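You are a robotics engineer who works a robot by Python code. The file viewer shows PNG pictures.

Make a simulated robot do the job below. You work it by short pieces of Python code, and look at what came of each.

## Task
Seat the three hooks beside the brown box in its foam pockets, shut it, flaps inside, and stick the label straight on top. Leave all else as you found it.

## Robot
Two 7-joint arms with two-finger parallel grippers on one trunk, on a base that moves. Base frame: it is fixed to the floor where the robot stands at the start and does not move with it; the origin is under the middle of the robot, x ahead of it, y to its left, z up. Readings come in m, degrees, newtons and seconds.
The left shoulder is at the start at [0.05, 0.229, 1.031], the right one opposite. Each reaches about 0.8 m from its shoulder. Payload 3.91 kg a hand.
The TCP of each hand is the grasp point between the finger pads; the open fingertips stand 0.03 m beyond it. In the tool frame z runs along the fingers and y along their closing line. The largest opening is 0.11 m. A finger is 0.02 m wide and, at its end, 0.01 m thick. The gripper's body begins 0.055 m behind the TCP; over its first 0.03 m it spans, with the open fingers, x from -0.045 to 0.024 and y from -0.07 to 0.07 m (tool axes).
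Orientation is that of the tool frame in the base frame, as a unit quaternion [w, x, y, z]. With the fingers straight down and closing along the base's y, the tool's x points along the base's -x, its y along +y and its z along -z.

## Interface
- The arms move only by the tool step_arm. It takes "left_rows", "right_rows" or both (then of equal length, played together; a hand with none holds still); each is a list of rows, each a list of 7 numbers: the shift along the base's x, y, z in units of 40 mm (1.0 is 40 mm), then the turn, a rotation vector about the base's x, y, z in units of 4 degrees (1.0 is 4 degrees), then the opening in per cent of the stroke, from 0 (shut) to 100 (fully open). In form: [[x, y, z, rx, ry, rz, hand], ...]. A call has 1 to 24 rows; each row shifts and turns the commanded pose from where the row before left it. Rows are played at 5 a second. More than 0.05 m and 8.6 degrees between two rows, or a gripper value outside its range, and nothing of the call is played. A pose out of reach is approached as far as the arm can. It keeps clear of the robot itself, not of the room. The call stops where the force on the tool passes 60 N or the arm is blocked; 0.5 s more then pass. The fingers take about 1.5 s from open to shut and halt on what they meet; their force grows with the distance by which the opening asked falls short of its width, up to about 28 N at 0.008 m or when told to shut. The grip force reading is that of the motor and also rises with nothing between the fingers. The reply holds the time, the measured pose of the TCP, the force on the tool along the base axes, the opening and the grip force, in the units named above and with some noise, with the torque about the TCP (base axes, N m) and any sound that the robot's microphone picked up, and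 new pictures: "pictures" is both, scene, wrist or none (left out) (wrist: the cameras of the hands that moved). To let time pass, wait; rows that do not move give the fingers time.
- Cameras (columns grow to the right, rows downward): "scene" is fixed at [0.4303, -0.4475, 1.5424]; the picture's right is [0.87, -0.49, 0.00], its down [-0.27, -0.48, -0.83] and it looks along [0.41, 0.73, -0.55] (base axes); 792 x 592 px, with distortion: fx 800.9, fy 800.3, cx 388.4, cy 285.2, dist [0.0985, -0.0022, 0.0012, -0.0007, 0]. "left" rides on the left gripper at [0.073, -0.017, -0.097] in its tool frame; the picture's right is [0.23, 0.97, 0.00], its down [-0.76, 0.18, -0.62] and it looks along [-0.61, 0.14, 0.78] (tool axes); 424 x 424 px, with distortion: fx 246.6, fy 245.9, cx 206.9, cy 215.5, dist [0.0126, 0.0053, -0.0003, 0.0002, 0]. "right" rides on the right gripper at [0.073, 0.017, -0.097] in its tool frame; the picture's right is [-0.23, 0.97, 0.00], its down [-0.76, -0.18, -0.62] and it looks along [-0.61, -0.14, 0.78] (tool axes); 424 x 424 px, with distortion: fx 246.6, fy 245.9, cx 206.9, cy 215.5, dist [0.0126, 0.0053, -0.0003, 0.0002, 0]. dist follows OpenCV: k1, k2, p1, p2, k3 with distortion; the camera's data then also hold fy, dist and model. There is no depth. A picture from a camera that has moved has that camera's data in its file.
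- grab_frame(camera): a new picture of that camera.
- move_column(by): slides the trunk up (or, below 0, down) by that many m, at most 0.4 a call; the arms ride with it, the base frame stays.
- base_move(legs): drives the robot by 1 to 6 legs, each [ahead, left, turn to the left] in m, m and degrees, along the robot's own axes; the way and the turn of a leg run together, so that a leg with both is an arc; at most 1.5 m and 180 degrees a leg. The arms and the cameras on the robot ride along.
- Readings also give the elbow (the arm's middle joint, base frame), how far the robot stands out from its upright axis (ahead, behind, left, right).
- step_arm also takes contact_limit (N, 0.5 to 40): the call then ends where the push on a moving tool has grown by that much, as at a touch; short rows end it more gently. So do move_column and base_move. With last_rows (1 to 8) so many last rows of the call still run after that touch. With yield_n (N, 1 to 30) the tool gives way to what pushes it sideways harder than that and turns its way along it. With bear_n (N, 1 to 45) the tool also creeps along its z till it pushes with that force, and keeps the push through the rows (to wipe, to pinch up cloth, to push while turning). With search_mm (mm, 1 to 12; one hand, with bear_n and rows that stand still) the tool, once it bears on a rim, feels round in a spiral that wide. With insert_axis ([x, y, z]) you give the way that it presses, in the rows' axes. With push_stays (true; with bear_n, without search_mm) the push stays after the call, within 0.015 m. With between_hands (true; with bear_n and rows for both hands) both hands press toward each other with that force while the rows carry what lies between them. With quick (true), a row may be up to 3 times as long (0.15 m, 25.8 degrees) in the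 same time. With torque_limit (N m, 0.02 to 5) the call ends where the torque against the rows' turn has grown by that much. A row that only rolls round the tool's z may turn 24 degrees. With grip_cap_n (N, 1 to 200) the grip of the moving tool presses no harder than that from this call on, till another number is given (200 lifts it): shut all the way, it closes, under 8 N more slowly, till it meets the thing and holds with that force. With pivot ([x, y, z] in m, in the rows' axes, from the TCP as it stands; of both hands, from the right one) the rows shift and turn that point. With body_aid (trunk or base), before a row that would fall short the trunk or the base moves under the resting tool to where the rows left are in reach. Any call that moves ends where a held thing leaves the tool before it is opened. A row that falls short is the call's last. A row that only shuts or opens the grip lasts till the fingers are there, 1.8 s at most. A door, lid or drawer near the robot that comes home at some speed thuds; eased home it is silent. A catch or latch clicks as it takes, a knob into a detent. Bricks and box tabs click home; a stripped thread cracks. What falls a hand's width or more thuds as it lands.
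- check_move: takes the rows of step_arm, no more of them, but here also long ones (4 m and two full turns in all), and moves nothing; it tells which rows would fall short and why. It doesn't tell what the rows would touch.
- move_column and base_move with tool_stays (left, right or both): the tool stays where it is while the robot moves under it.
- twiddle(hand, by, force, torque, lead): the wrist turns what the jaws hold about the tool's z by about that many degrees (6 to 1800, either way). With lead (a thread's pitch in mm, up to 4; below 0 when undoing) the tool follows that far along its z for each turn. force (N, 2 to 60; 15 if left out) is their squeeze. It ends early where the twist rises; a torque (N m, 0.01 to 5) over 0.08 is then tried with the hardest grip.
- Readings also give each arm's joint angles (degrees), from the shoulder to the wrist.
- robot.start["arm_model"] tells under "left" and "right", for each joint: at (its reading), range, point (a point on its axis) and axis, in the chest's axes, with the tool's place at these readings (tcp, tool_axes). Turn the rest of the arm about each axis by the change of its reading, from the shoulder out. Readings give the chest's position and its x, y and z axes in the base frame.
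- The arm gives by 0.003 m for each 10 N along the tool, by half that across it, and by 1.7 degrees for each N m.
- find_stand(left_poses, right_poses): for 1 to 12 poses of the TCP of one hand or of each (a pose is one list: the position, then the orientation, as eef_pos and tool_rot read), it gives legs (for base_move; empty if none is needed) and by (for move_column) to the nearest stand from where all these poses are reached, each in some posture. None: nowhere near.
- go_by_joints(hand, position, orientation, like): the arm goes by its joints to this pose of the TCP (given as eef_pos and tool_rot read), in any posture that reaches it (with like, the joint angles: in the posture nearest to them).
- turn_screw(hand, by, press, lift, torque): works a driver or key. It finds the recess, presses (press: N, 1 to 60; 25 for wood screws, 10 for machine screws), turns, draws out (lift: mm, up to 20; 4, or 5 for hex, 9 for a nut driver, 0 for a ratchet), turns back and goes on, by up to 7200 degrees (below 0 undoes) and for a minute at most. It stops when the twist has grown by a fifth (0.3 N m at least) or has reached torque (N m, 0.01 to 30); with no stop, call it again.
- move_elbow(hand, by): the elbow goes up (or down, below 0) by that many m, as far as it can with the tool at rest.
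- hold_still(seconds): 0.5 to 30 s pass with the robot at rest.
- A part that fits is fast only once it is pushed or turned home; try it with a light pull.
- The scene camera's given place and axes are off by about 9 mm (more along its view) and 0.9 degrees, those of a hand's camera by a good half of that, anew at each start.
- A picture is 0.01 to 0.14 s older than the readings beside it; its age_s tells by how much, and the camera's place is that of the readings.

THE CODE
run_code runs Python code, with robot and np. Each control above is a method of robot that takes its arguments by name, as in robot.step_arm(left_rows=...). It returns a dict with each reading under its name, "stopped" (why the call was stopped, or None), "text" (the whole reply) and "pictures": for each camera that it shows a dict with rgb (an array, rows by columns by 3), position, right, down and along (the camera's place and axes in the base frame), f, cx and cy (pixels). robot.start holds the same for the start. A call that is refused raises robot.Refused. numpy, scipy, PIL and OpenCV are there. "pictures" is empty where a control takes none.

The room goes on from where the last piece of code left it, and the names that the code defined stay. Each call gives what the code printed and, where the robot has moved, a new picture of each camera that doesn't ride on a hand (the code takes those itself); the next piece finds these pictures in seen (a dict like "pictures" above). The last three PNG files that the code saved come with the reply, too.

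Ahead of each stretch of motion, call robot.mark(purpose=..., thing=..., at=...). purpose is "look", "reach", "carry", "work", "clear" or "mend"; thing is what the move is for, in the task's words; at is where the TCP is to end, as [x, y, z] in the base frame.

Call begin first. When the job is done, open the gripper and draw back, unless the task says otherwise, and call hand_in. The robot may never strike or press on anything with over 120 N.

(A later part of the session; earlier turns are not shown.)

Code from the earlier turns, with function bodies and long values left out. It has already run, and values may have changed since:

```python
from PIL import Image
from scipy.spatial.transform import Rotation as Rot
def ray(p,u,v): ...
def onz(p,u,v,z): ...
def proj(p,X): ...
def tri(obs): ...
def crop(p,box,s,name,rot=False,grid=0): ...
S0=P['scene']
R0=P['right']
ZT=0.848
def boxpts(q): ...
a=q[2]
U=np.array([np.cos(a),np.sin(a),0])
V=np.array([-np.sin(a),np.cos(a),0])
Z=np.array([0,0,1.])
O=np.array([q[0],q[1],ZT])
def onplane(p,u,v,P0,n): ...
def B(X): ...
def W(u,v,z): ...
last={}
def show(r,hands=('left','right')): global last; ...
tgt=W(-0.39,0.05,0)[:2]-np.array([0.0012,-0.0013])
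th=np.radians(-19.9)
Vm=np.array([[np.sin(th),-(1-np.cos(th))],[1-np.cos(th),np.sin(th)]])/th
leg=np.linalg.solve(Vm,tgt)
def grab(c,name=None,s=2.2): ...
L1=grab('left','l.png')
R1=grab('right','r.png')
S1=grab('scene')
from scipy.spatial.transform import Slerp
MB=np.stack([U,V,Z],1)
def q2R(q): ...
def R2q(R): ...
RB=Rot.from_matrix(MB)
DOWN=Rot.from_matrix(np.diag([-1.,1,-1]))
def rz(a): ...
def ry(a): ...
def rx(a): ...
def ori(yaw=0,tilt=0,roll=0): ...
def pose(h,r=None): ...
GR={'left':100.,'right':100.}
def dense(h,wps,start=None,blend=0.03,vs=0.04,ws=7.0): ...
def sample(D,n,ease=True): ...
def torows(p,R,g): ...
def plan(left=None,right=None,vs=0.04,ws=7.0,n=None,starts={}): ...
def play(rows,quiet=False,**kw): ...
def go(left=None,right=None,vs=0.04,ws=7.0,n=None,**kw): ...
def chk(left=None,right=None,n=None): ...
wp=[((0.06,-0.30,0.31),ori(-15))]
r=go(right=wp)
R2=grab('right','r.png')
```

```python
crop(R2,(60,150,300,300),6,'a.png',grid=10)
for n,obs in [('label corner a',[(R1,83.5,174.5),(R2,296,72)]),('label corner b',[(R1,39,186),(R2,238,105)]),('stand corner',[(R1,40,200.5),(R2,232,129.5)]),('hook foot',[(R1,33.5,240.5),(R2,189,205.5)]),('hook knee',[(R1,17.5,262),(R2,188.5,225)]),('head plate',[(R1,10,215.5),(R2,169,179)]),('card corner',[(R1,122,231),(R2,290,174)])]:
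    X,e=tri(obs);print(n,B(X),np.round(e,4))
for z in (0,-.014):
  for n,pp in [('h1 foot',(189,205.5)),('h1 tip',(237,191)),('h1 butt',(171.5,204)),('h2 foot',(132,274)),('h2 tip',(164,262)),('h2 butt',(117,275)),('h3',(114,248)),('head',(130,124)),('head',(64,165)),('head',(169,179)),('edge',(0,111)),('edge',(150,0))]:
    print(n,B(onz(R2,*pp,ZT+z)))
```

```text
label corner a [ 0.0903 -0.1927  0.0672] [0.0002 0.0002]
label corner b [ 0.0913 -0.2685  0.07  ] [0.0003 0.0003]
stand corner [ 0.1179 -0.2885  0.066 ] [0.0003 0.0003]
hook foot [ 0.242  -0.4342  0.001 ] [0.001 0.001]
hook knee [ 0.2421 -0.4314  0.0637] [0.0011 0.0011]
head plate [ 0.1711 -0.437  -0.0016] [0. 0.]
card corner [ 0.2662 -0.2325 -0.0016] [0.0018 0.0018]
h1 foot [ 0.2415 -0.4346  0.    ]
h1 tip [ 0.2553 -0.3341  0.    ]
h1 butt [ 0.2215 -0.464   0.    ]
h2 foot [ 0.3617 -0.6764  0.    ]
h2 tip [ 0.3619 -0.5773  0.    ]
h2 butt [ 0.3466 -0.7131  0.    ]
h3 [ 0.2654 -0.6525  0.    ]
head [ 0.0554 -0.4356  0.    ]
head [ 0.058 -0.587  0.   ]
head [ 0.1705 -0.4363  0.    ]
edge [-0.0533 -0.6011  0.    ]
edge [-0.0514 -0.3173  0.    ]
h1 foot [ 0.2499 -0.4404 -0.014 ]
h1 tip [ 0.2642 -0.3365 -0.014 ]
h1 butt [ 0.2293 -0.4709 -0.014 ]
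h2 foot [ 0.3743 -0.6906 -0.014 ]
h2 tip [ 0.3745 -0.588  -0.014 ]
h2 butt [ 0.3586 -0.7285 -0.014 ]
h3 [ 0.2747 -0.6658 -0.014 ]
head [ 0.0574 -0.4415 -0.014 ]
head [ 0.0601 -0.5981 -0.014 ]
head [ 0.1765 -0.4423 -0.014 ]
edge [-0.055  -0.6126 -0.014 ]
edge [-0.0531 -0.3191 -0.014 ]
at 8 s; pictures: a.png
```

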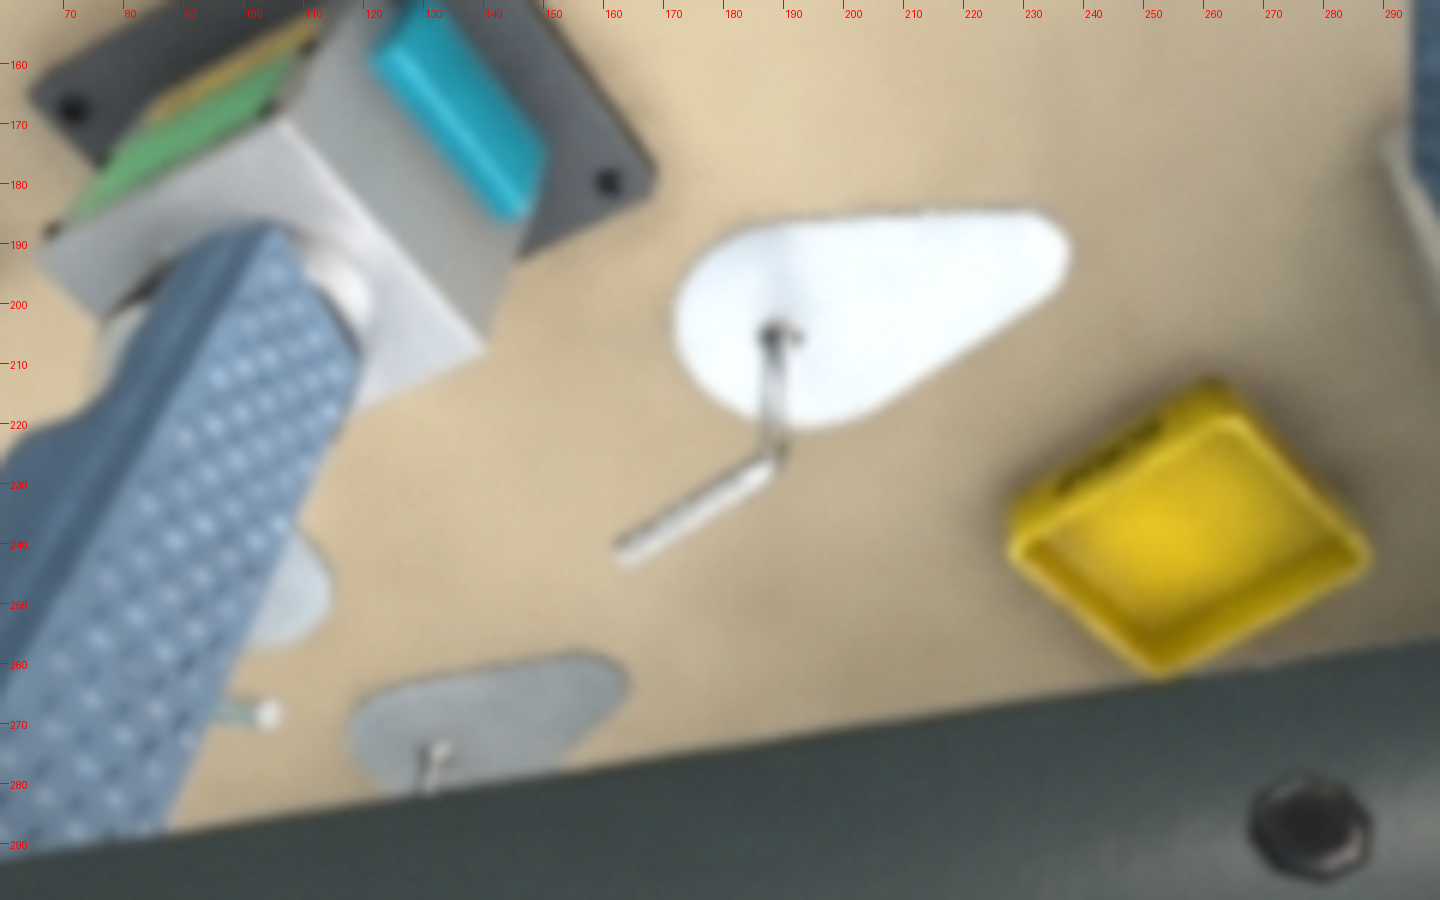

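```python
S2=seen['scene']
for pp in [(70,360),(64,170),(50,250),(20,405),(0,420),(0,483),(105,563),(60,520)]:
    print(pp,[B(onplane(S2,*pp,W(0,vv,0),V)).round(3) for vv in (-0.08,0.045,0.15)], 'z=.3',B(onz(S2,*pp,0.3)).round(3))
print('robot',B(np.array([0.3143,0.2688,ZT])))
print('foot',B(onz(R0,5,177,0)))
crop(S2,(0,200,300,592),3,'a.png',grid=20)
AM=robot.start['arm_model']
def fk(h,q,chest=None):
    m=AM[h];T=np.eye(4);pts=[]
    for i in range(7):
        a=np.array(m['axis'][i]);a/=np.linalg.norm(a);p=np.array(m['point'][i])
        pts.append(T[:3,:3]@p+T[:3,3])
        R=Rot.from_rotvec(a*np.radians(q[i]-m['at'][i])).as_matrix()
        A=np.eye(4);A[:3,:3]=R;A[:3,3]=p-R@p;T=T@A
    return T[:3,:3]@np.array(m['tcp'])+T[:3,3],T[:3,:3]@np.array(m['tool_axes']).T,np.array(pts)
for j4 in (2,10,20,30,40,60,90,120,144):
    q=list(AM['right']['at']);q[3]=j4;pts=fk('right',q)[2];print(j4,np.linalg.norm(pts[5]-pts[1]))
def P7(p,R): return W(*p).tolist()+R2q(RB*R)
r=robot.find_stand(right_poses=[P7((0.362,-0.676,0.075),ori(-90)),P7((0.362,-0.676,0.2),ori(-90))],left_poses=[P7((0.26,-0.69,0.075),ori(-90)),P7((0.26,-0.69,0.2),ori(-90))]);print(r['text'])
```

```text
(70, 360) [array([-0.194, -0.08 ,  0.313]), array([-0.233,  0.045,  0.219]), array([-0.265,  0.15 ,  0.141])] z=.3 [-0.549  1.069 -0.548]
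(64, 170) [array([-0.166, -0.08 ,  0.466]), array([-0.198,  0.045,  0.41 ]), array([-0.224,  0.15 ,  0.363])] z=.3 [-0.739  2.182 -0.548]
(50, 250) [array([-0.188, -0.08 ,  0.408]), array([-0.225,  0.045,  0.338]), array([-0.256,  0.15 ,  0.279])] z=.3 [-0.69   1.619 -0.548]
(20, 405) [array([-0.237, -0.08 ,  0.275]), array([-0.286,  0.045,  0.172]), array([-0.328,  0.15 ,  0.086])] z=.3 [-0.63   0.92  -0.548]
(0, 420) [array([-0.254, -0.08 ,  0.263]), array([-0.307,  0.045,  0.157]), array([-0.352,  0.15 ,  0.068])] z=.3 [-0.662  0.876 -0.548]
(0, 483) [array([-0.269, -0.08 ,  0.198]), array([-0.326,  0.045,  0.076]), array([-0.374,  0.15 , -0.027])] z=.3 [-0.618  0.684 -0.548]
(105, 563) [array([-0.21 , -0.08 ,  0.084]), array([-0.252,  0.045, -0.065]), array([-0.287,  0.15 , -0.191])] z=.3 [-0.388  0.448 -0.548]
(60, 520) [array([-0.235, -0.08 ,  0.146]), array([-0.283,  0.045,  0.012]), array([-0.324,  0.15 , -0.102])] z=.3 [-0.485  0.564 -0.548]
robot [-0.3911  0.0446  0.    ]
foot [ 0.4911 -1.1544 -0.848 ]
2 0.6106334192671209
10 0.6111937537534481
20 0.6077089834957495
30 0.59960042958558
40 0.5869298546343186
60 0.5483227389528221
90 0.45969349319319247
120 0.3397646618505199
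144 0.22674897710642383
legs: [[0.15, -0.75, 0.0], [0.0, 0.0, 15.0]]
by: 0.0
at 8 s; pictures: scene, a.png
```

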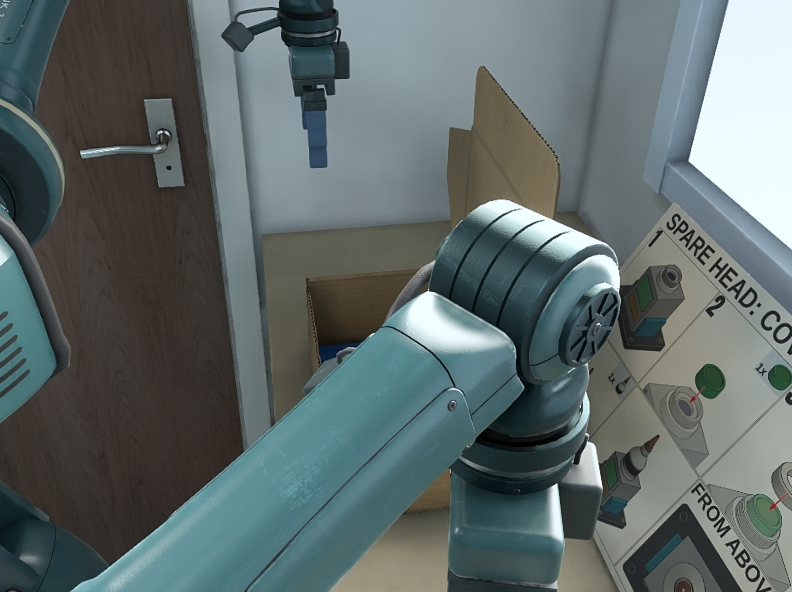

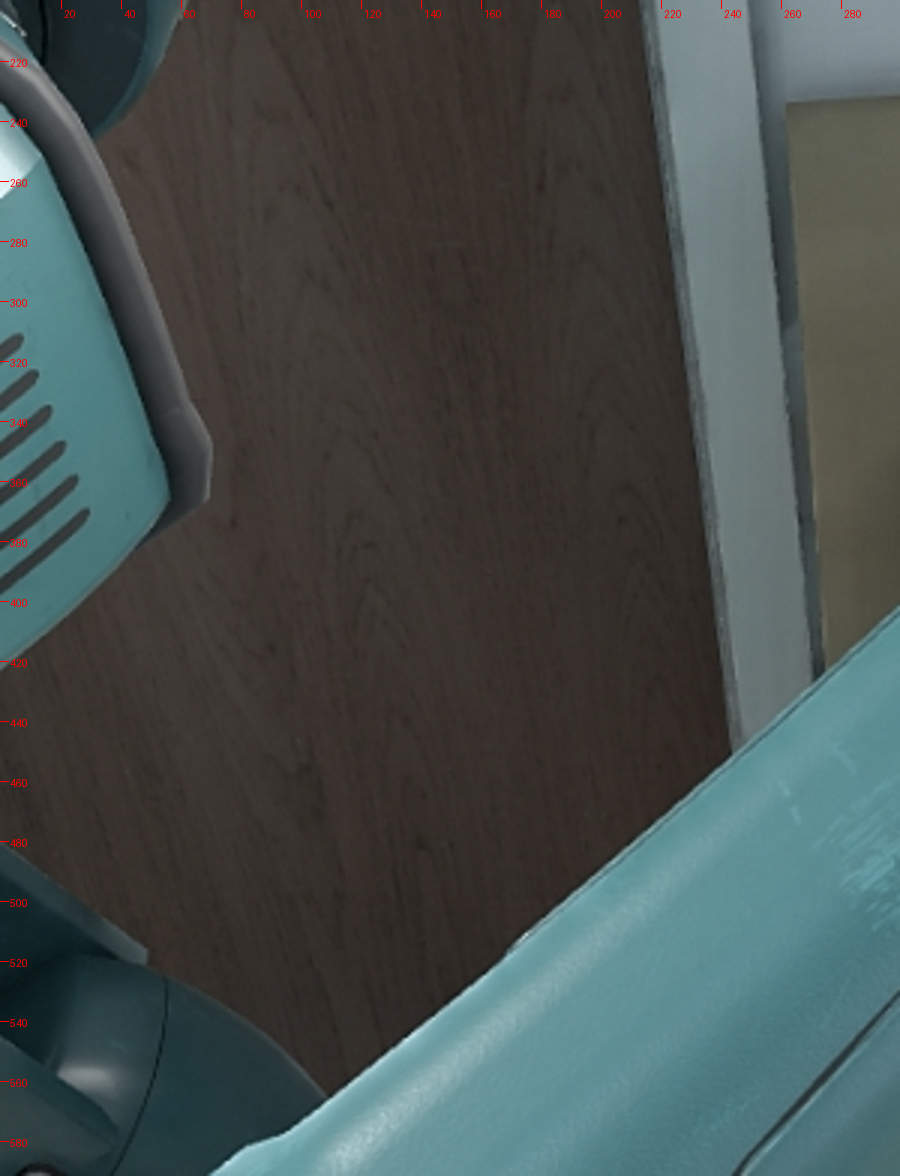

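```python
print([B(onz(R2,107,169,ZT+z)).round(3) for z in (0.08,0.1,0.12,0.14)])
robot.mark(purpose='reach',thing='the two far hooks',at=W(0.09,-0.62,0.31).tolist())
r=robot.base_move(legs=[[0.03,-0.32,0]]);show(r);print(r['robot x, y, heading'],r['stands out'])
L3=grab('left','l.png');R3=grab('right','r.png')
```

```text
[array([ 0.08 , -0.473,  0.08 ]), array([ 0.074, -0.461,  0.1  ]), array([ 0.069, -0.448,  0.12 ]), array([ 0.064, -0.435,  0.14 ])]
t 11.4 stopped None
left B [0.0502 0.0603 0.3033] F(uvz) [-1.   0.4  0.9] w 0.1099 g 0.0 elbowB [-0.218  0.187  0.497] j [-20.8, 129.4, 30.5, 101.3, 126.4, -86.8, 27.9]
right B [ 0.0884 -0.6176  0.3091] F(uvz) [ 0.3  0.3 -0.1] w 0.1099 g 0.1 elbowB [-0.158 -0.76   0.397] j [118.8, 58.4, -95.4, 90.4, -74.4, 108.9, -131.6]
[0.2305, -0.0415, -20.5] [0.5, 0.295, 0.537, 0.545]
at 11 s; pictures: scene, l.png, r.png
```

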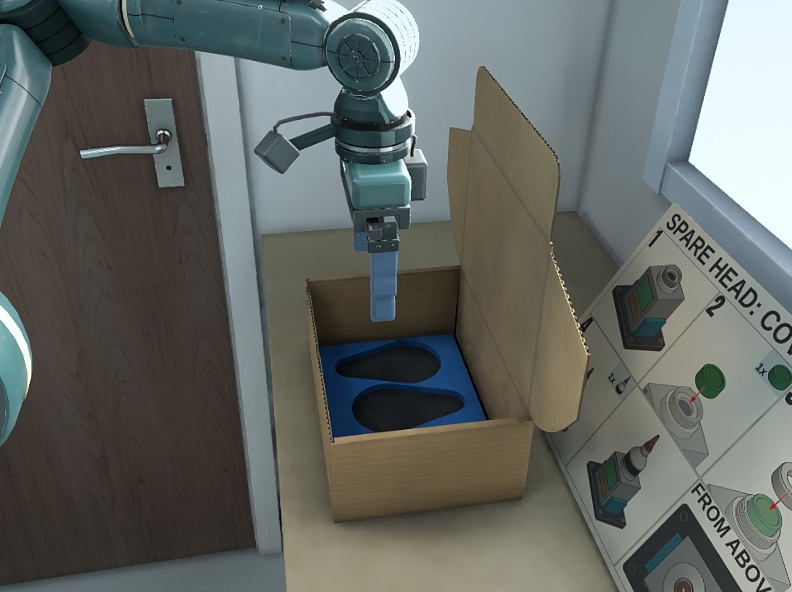

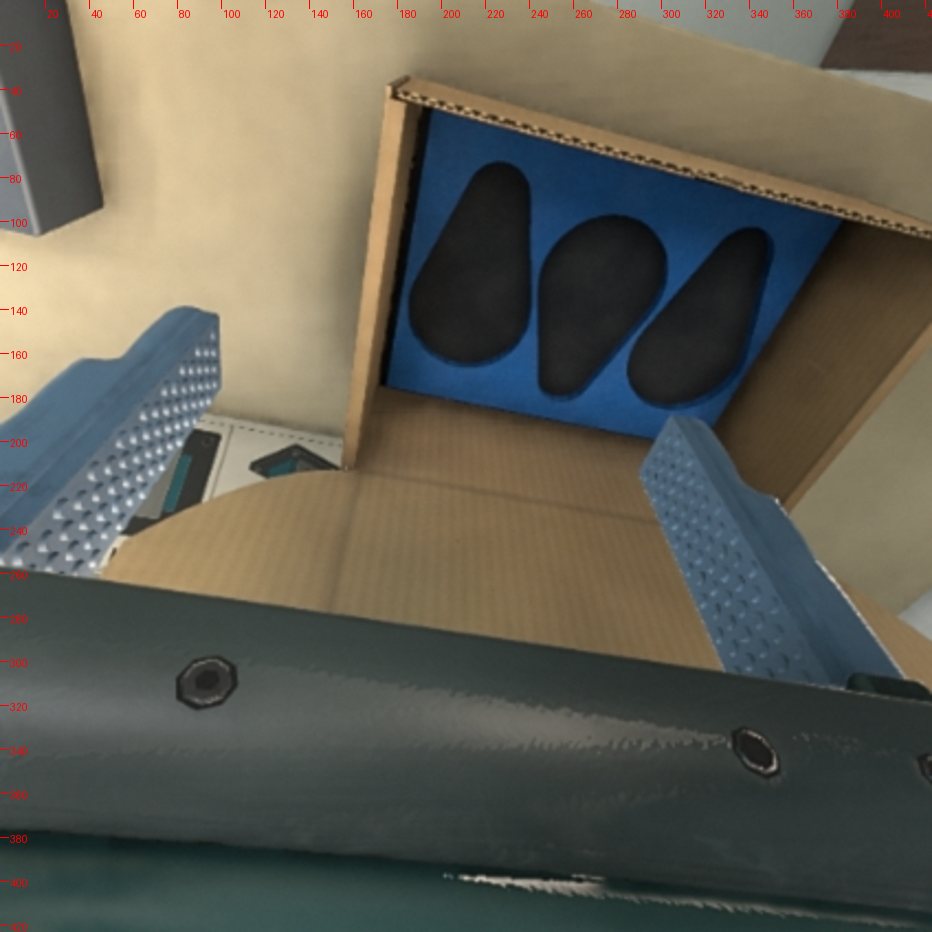

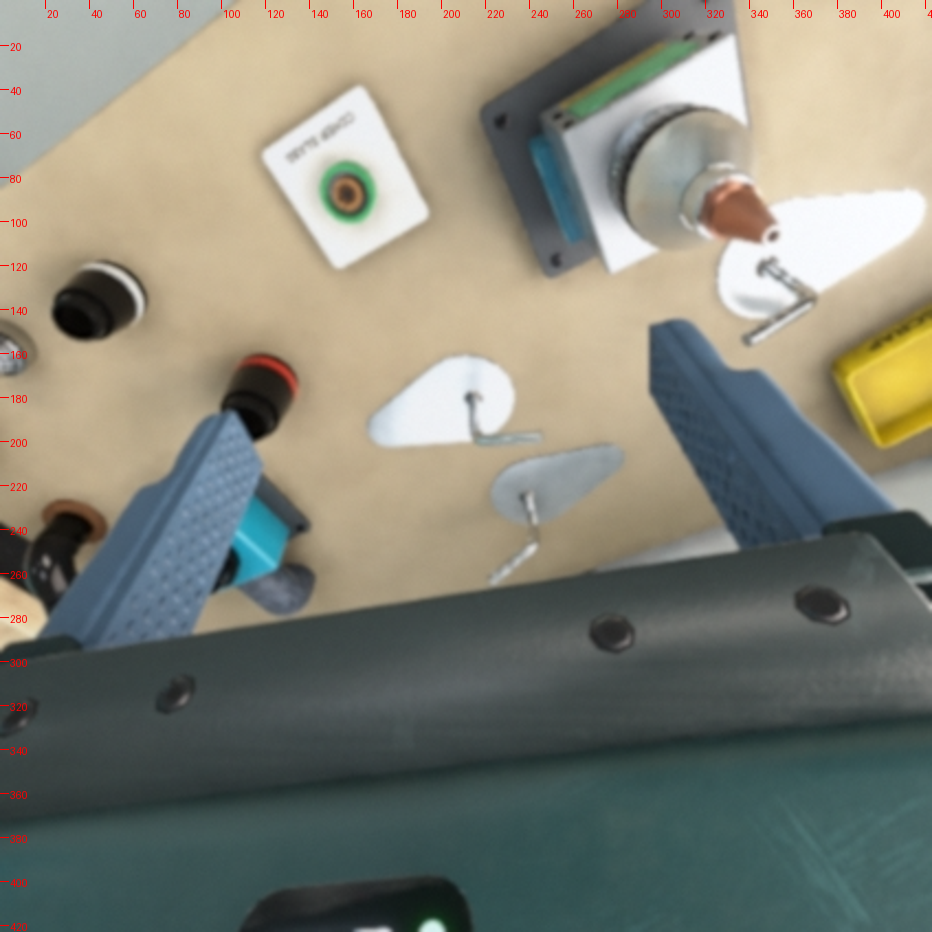

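```python
crop(R3,(150,140,310,280),7,'a.png',grid=10)
crop(R3,(300,70,424,170),8,'b.png',grid=10)
for n,obs in [('h1 foot',[(R1,33.5,240.5),(R2,188.5,205.5),(R3,348,120.5)]),('h1 knee',[(R1,17.5,262),(R2,188.5,226),(R3,368,135)]),('h1 end',[(R2,163,242),(R3,338,154.5)]),('h2 foot',[(R2,131.5,274),(R3,239,225)]),('h3 end',[(R2,104,268.5),(R3,244,197.5)]),('head screw',[(R2,71,167),(R3,226.5,54)]),('green',[(R2,23.5,187.5),(R3,157,87)])]:
    X,e=tri(obs);print(n,B(X),np.round(e,4))
for n,pp in [('h3 foot',(214,180)),('h3 tip',(167,195)),('h2 foot',(239,225)),('h2 tip',(282,206)),('red',(120,175)),('white',(50,133)),('blue',(140,238)),('blue',(118,215)),('wall',(270,258)),('wall',(424,208)),('brown',(33,236)),('thing',(128,265))]:
    print(n,B(onz(R3,*pp,ZT)))
print('nozzle',[B(onz(R3,350,106,ZT+z)).round(3) for z in (0.16,0.18,0.2,0.22,0.24)])
print('h3knee',[B(onz(R3,215.5,198.5,ZT+z)).round(3) for z in (0.05,0.06,0.07)])
print('h2knee',[B(onz(R3,243,246,ZT+z)).round(3) for z in (0.05,0.06,0.07)])
print('h2end',[B(onz(R3,222,263.5,ZT+z)).round(3) for z in (0.08,0.09,0.1,.11)])
```

```text
h1 foot [ 0.2468 -0.4405 -0.0063] [0.0018 0.0026 0.001 ]
h1 knee [ 0.249  -0.4393  0.0559] [0.002  0.0027 0.0014]
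h1 end [ 0.2462 -0.4891  0.0755] [0.0001 0.0001]
h2 foot [ 0.372  -0.6879 -0.0091] [0.0021 0.0021]
h3 end [ 0.2502 -0.6357  0.0786] [0.0002 0.0002]
head screw [ 0.0685 -0.5779  0.0016] [0.0021 0.0021]
green [ 0.0571 -0.6845  0.0071] [0.002 0.002]
h3 foot [ 0.2409 -0.683   0.    ]
h3 tip [ 0.2279 -0.7807  0.    ]
h2 foot [ 0.3671 -0.6859  0.    ]
h2 tip [ 0.3607 -0.5878  0.    ]
red [ 0.1495 -0.8331  0.    ]
white [ 0.0344 -0.883   0.    ]
blue [ 0.2978 -0.9007  0.    ]
blue [ 0.2222 -0.9002  0.    ]
wall [ 0.5012 -0.6613 -0.    ]
wall [ 0.5004 -0.3355  0.    ]
brown [ 0.1806 -1.1084  0.    ]
thing [ 0.3594 -0.9853  0.    ]
nozzle [array([ 0.144, -0.495,  0.16 ]), array([ 0.134, -0.502,  0.18 ]), array([ 0.125, -0.509,  0.2  ]), array([ 0.115, -0.516,  0.22 ]), array([ 0.105, -0.523,  0.24 ])]
h3knee [array([ 0.249, -0.685,  0.05 ]), array([ 0.242, -0.682,  0.06 ]), array([ 0.236, -0.68 ,  0.07 ])]
h2knee [array([ 0.381, -0.689,  0.05 ]), array([ 0.371, -0.686,  0.06 ]), array([ 0.361, -0.683,  0.07 ])]
h2end [array([ 0.378, -0.736,  0.08 ]), array([ 0.367, -0.732,  0.09 ]), array([ 0.356, -0.727,  0.1  ]), array([ 0.346, -0.722,  0.11 ])]
at 11 s; pictures: a.png, b.png
```

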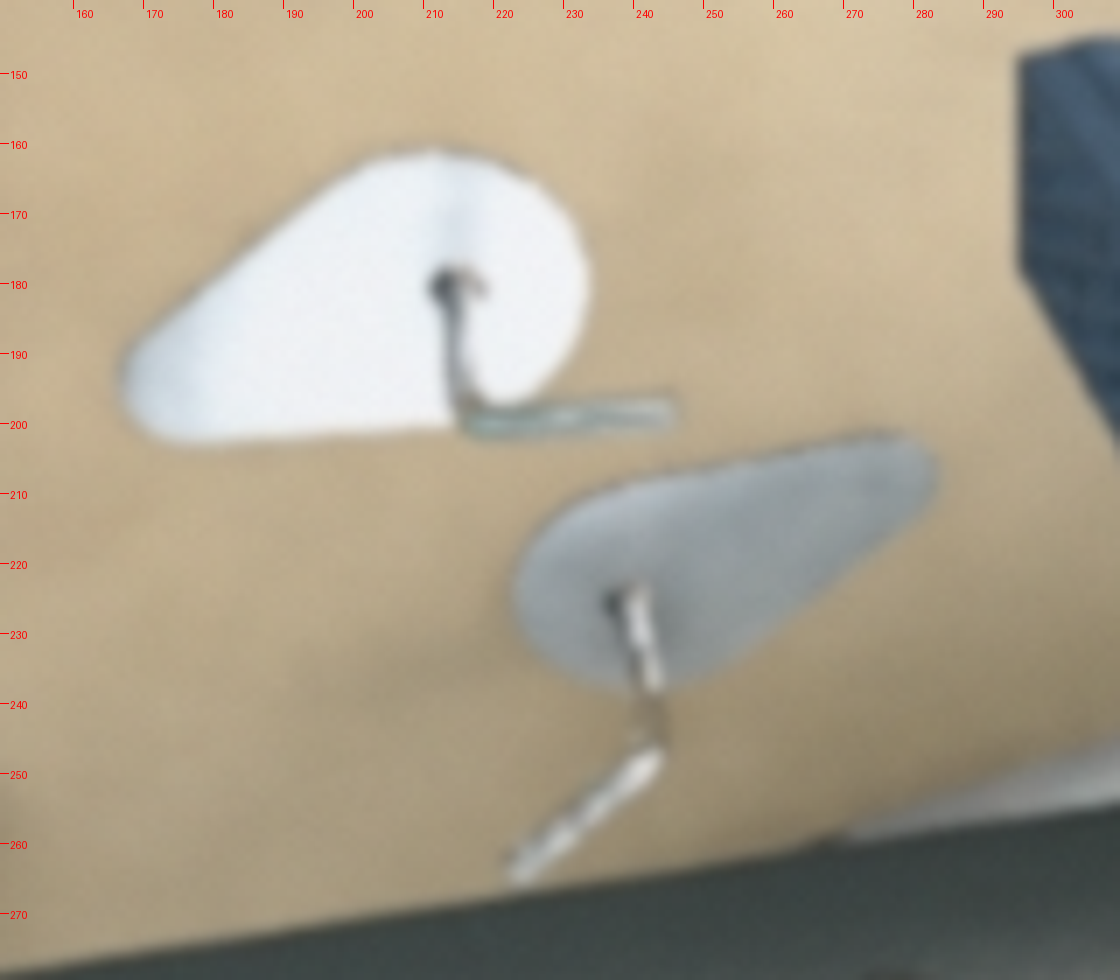

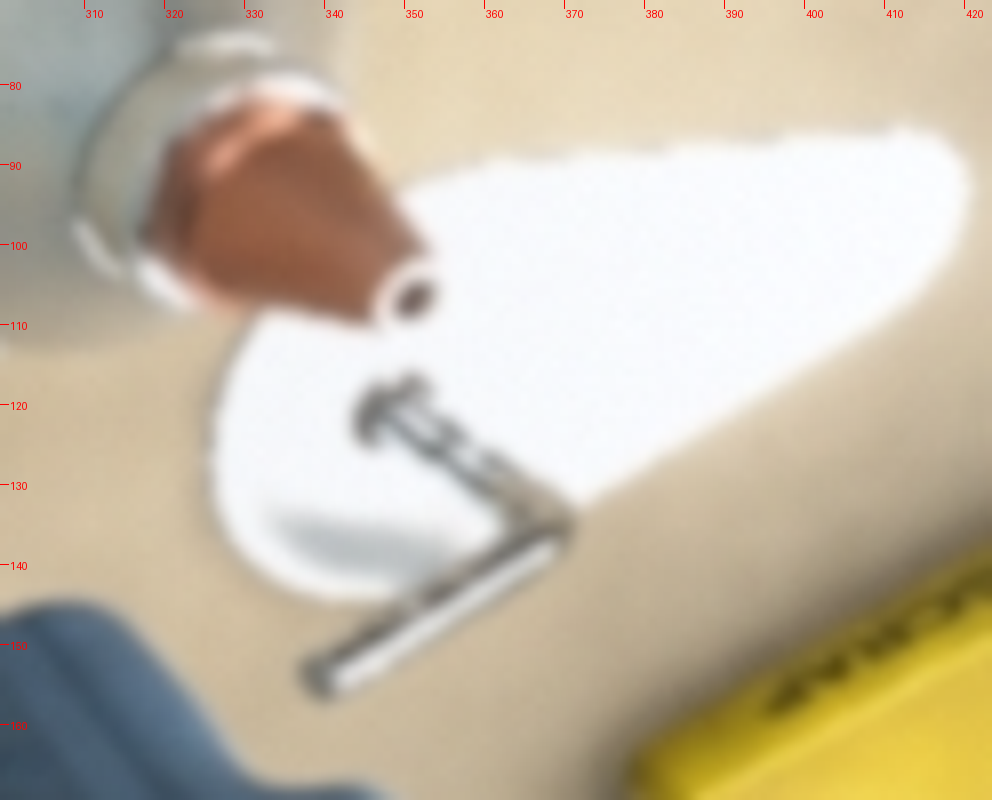

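```python
def rob(r=None):
    x,y,h=(r or last)['robot x, y, heading'];return B(np.array([x,y,ZT]))[:2],h-np.degrees(a),(r or last)['chest position'][2]
a=np.arctan2(U[1],U[0])
robot.mark(purpose='reach',thing='the two far hooks',at=W(0.088,-0.618,0.309).tolist())
r=robot.base_move(legs=[[0.02,-0.30,0],[0.085,-0.09,-11.5]],tool_stays='right');show(r);print(rob(),r['stands out'])
L4=grab('left','l.png');R4=grab('right')
```

```text
t 20.6 stopped None
left B [ 0.203  -0.4289  0.3027] F(uvz) [-0.3 -0.  -0.8] w 0.1099 g 0.0 elbowB [-0.038 -0.251  0.498] j [-20.8, 129.4, 30.5, 101.3, 126.4, -86.7, 27.9]
right B [ 0.0893 -0.6156  0.3097] F(uvz) [ 0.4  1.  -0.4] w 0.1099 g 0.2 elbowB [ 0.    -0.9    0.466] j [119.8, -7.6, -86.7, 78.6, -60.9, 94.6, -88.9]
(array([-0.2704, -0.6665]), np.float64(-12.313146481907708), 1.1605) [0.458, 0.295, 0.536, 0.295]
at 21 s; pictures: scene, l.png
```

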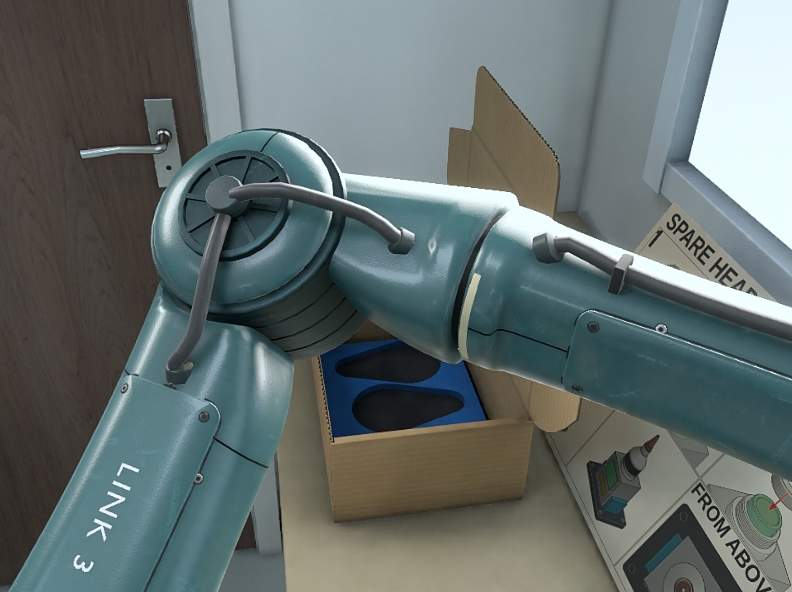

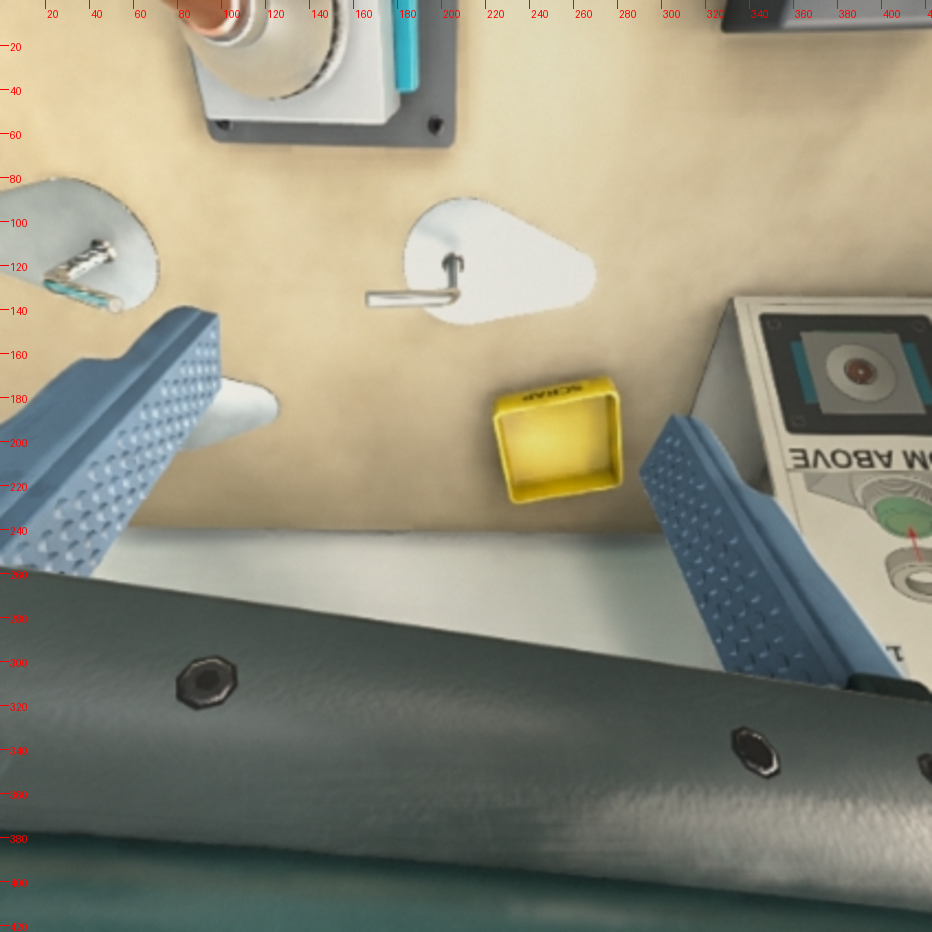

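```python
wp=[((0.20,-0.675,0.28),ori(-70),60),((0.243,-0.68,0.15),ori(-97.6),40)]
chk(right=wp+[((0.243,-0.68,0.065),)])
robot.mark(purpose='reach',thing='hook',at=W(0.243,-0.68,0.065).tolist())
r=go(right=wp)
R5=grab('right','r.png');L5=grab('left','l.png')
```

```text
every row is in reach
t 23.6 stopped None
right B [ 0.2419 -0.6803  0.1503] F(uvz) [-1.1  0.   0.1] w 0.0438 g 0.1 elbowB [ 0.032 -0.892  0.38 ] j [104.2, -10.7, -109.8, 54.7, -65.2, 80.5, -33.6]
right joints allow a turn about the tool's z of [220.0, -140.0]
at 24 s; pictures: scene, r.png, l.png
```

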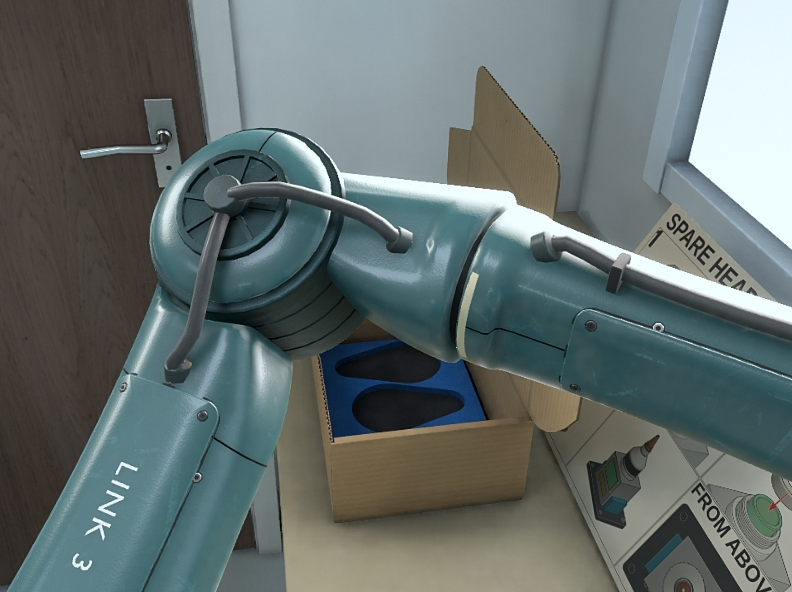

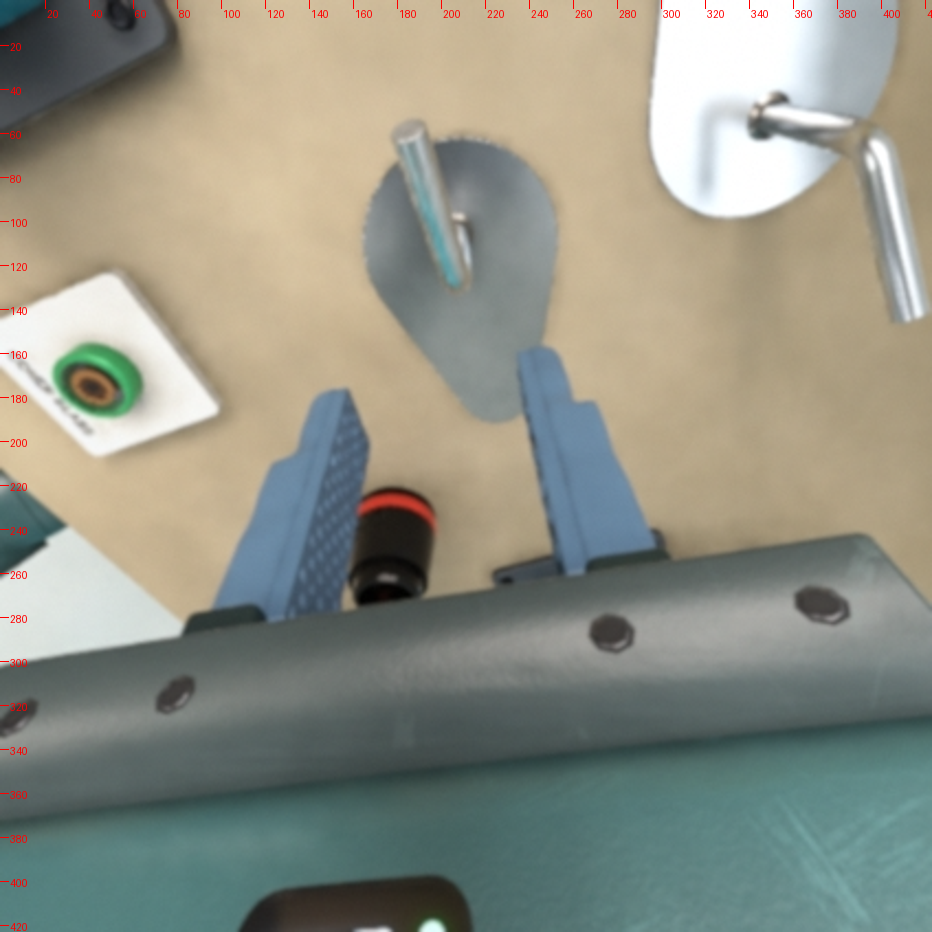

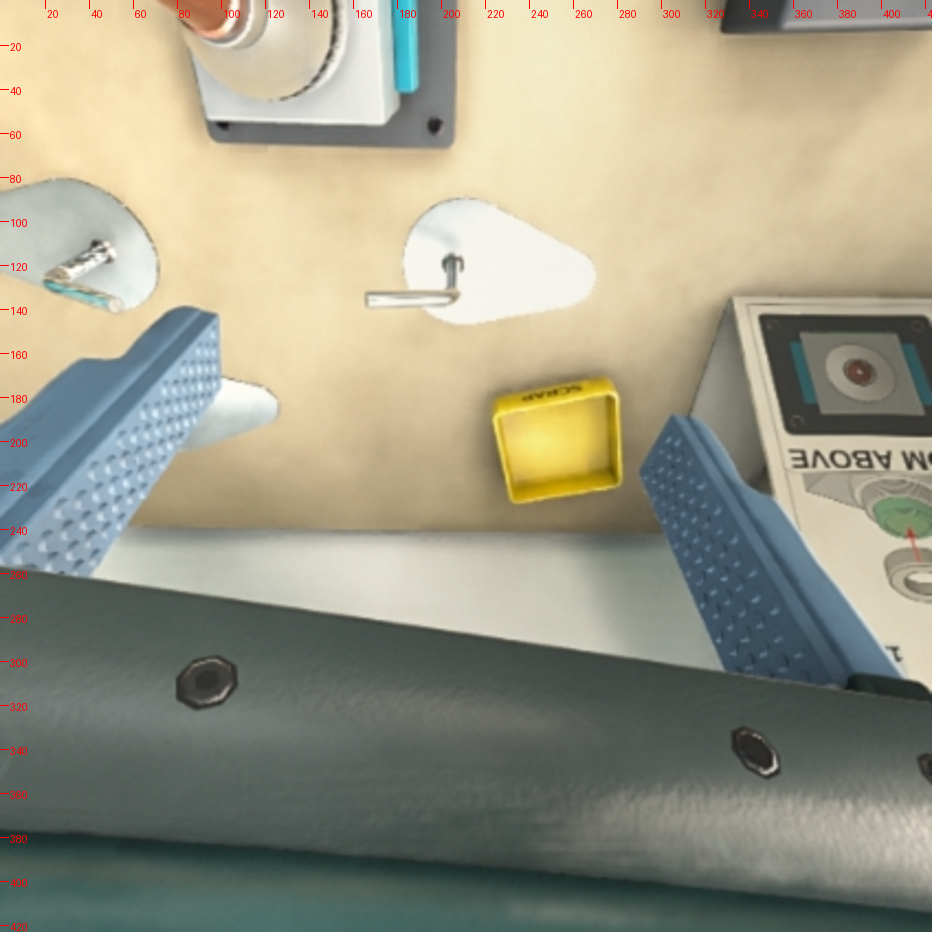

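```python
from PIL import ImageDraw
CAM={}
for h,p in (('left',L5),('right',R5)):
    R=q2R(last[h+'_tool_rot']);t=np.array(last[h+'_eef_pos'])
    CAM[h]=dict(position=R.inv().apply(p['position']-t),right=R.inv().apply(p['right']),down=R.inv().apply(p['down']),along=R.inv().apply(p['along']),f=p['f'],fy=p['fy'],cx=p['cx'],cy=p['cy'],dist=p['dist'])
    print(h,[CAM[h][k] for k in('position','right','down','along')])
def mark(p,box,s,pts,grid=10,lines=()):
    crop(p,box,s,'/tmp/_t.jpg',grid=grid);im=Image.open('/tmp/_t.jpg').convert('RGB');d=ImageDraw.Draw(im)
    for x,y in pts:
        X=(x+.5-box[0])*s;Y=(y+.5-box[1])*s;d.ellipse([X-3,Y-3,X+3,Y+3],outline='yellow')
    for l in lines:
        d.line([((x+.5-box[0])*s,(y+.5-box[1])*s) for x,y in l],fill='lime')
    return im
def tips(w): return np.array([[sx*.01,sy*w/2,.03] for sy in(-1,1) for sx in(1,-1)])
for h,p,w,n in (('right',R3,.1099,'a'),('right',R5,.0438,'b'),('left',L3,.1099,'c')):
    pp=proj(CAM[h],tips(w));print(pp)
    mark(p,(60,120,350,240),5,pp).save(n+'.png')
```

```text
left [array([ 0.0742, -0.0164, -0.0992]), array([ 0.2282,  0.9736, -0.0006]), array([-0.7621,  0.1782, -0.6224]), array([-0.6059,  0.1425,  0.7826])]
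right [array([ 0.0719,  0.0187, -0.0963]), array([-0.228 ,  0.9737, -0.0001]), array([-0.7609, -0.1781, -0.6241]), array([-0.6077, -0.1422,  0.7814])]
[[109.904  184.2369]
 [124.4787 210.2311]
 [300.0989 143.6409]
 [299.9783 175.977 ]]
[[162.7239 173.0602]
 [173.5175 200.6966]
 [238.1821 156.9644]
 [243.1967 187.1002]]
[[110.6803 145.1239]
 [111.0176 176.6294]
 [296.9398 184.6829]
 [283.1984 210.1418]]
at 24 s; pictures: a.png, b.png, c.png
```

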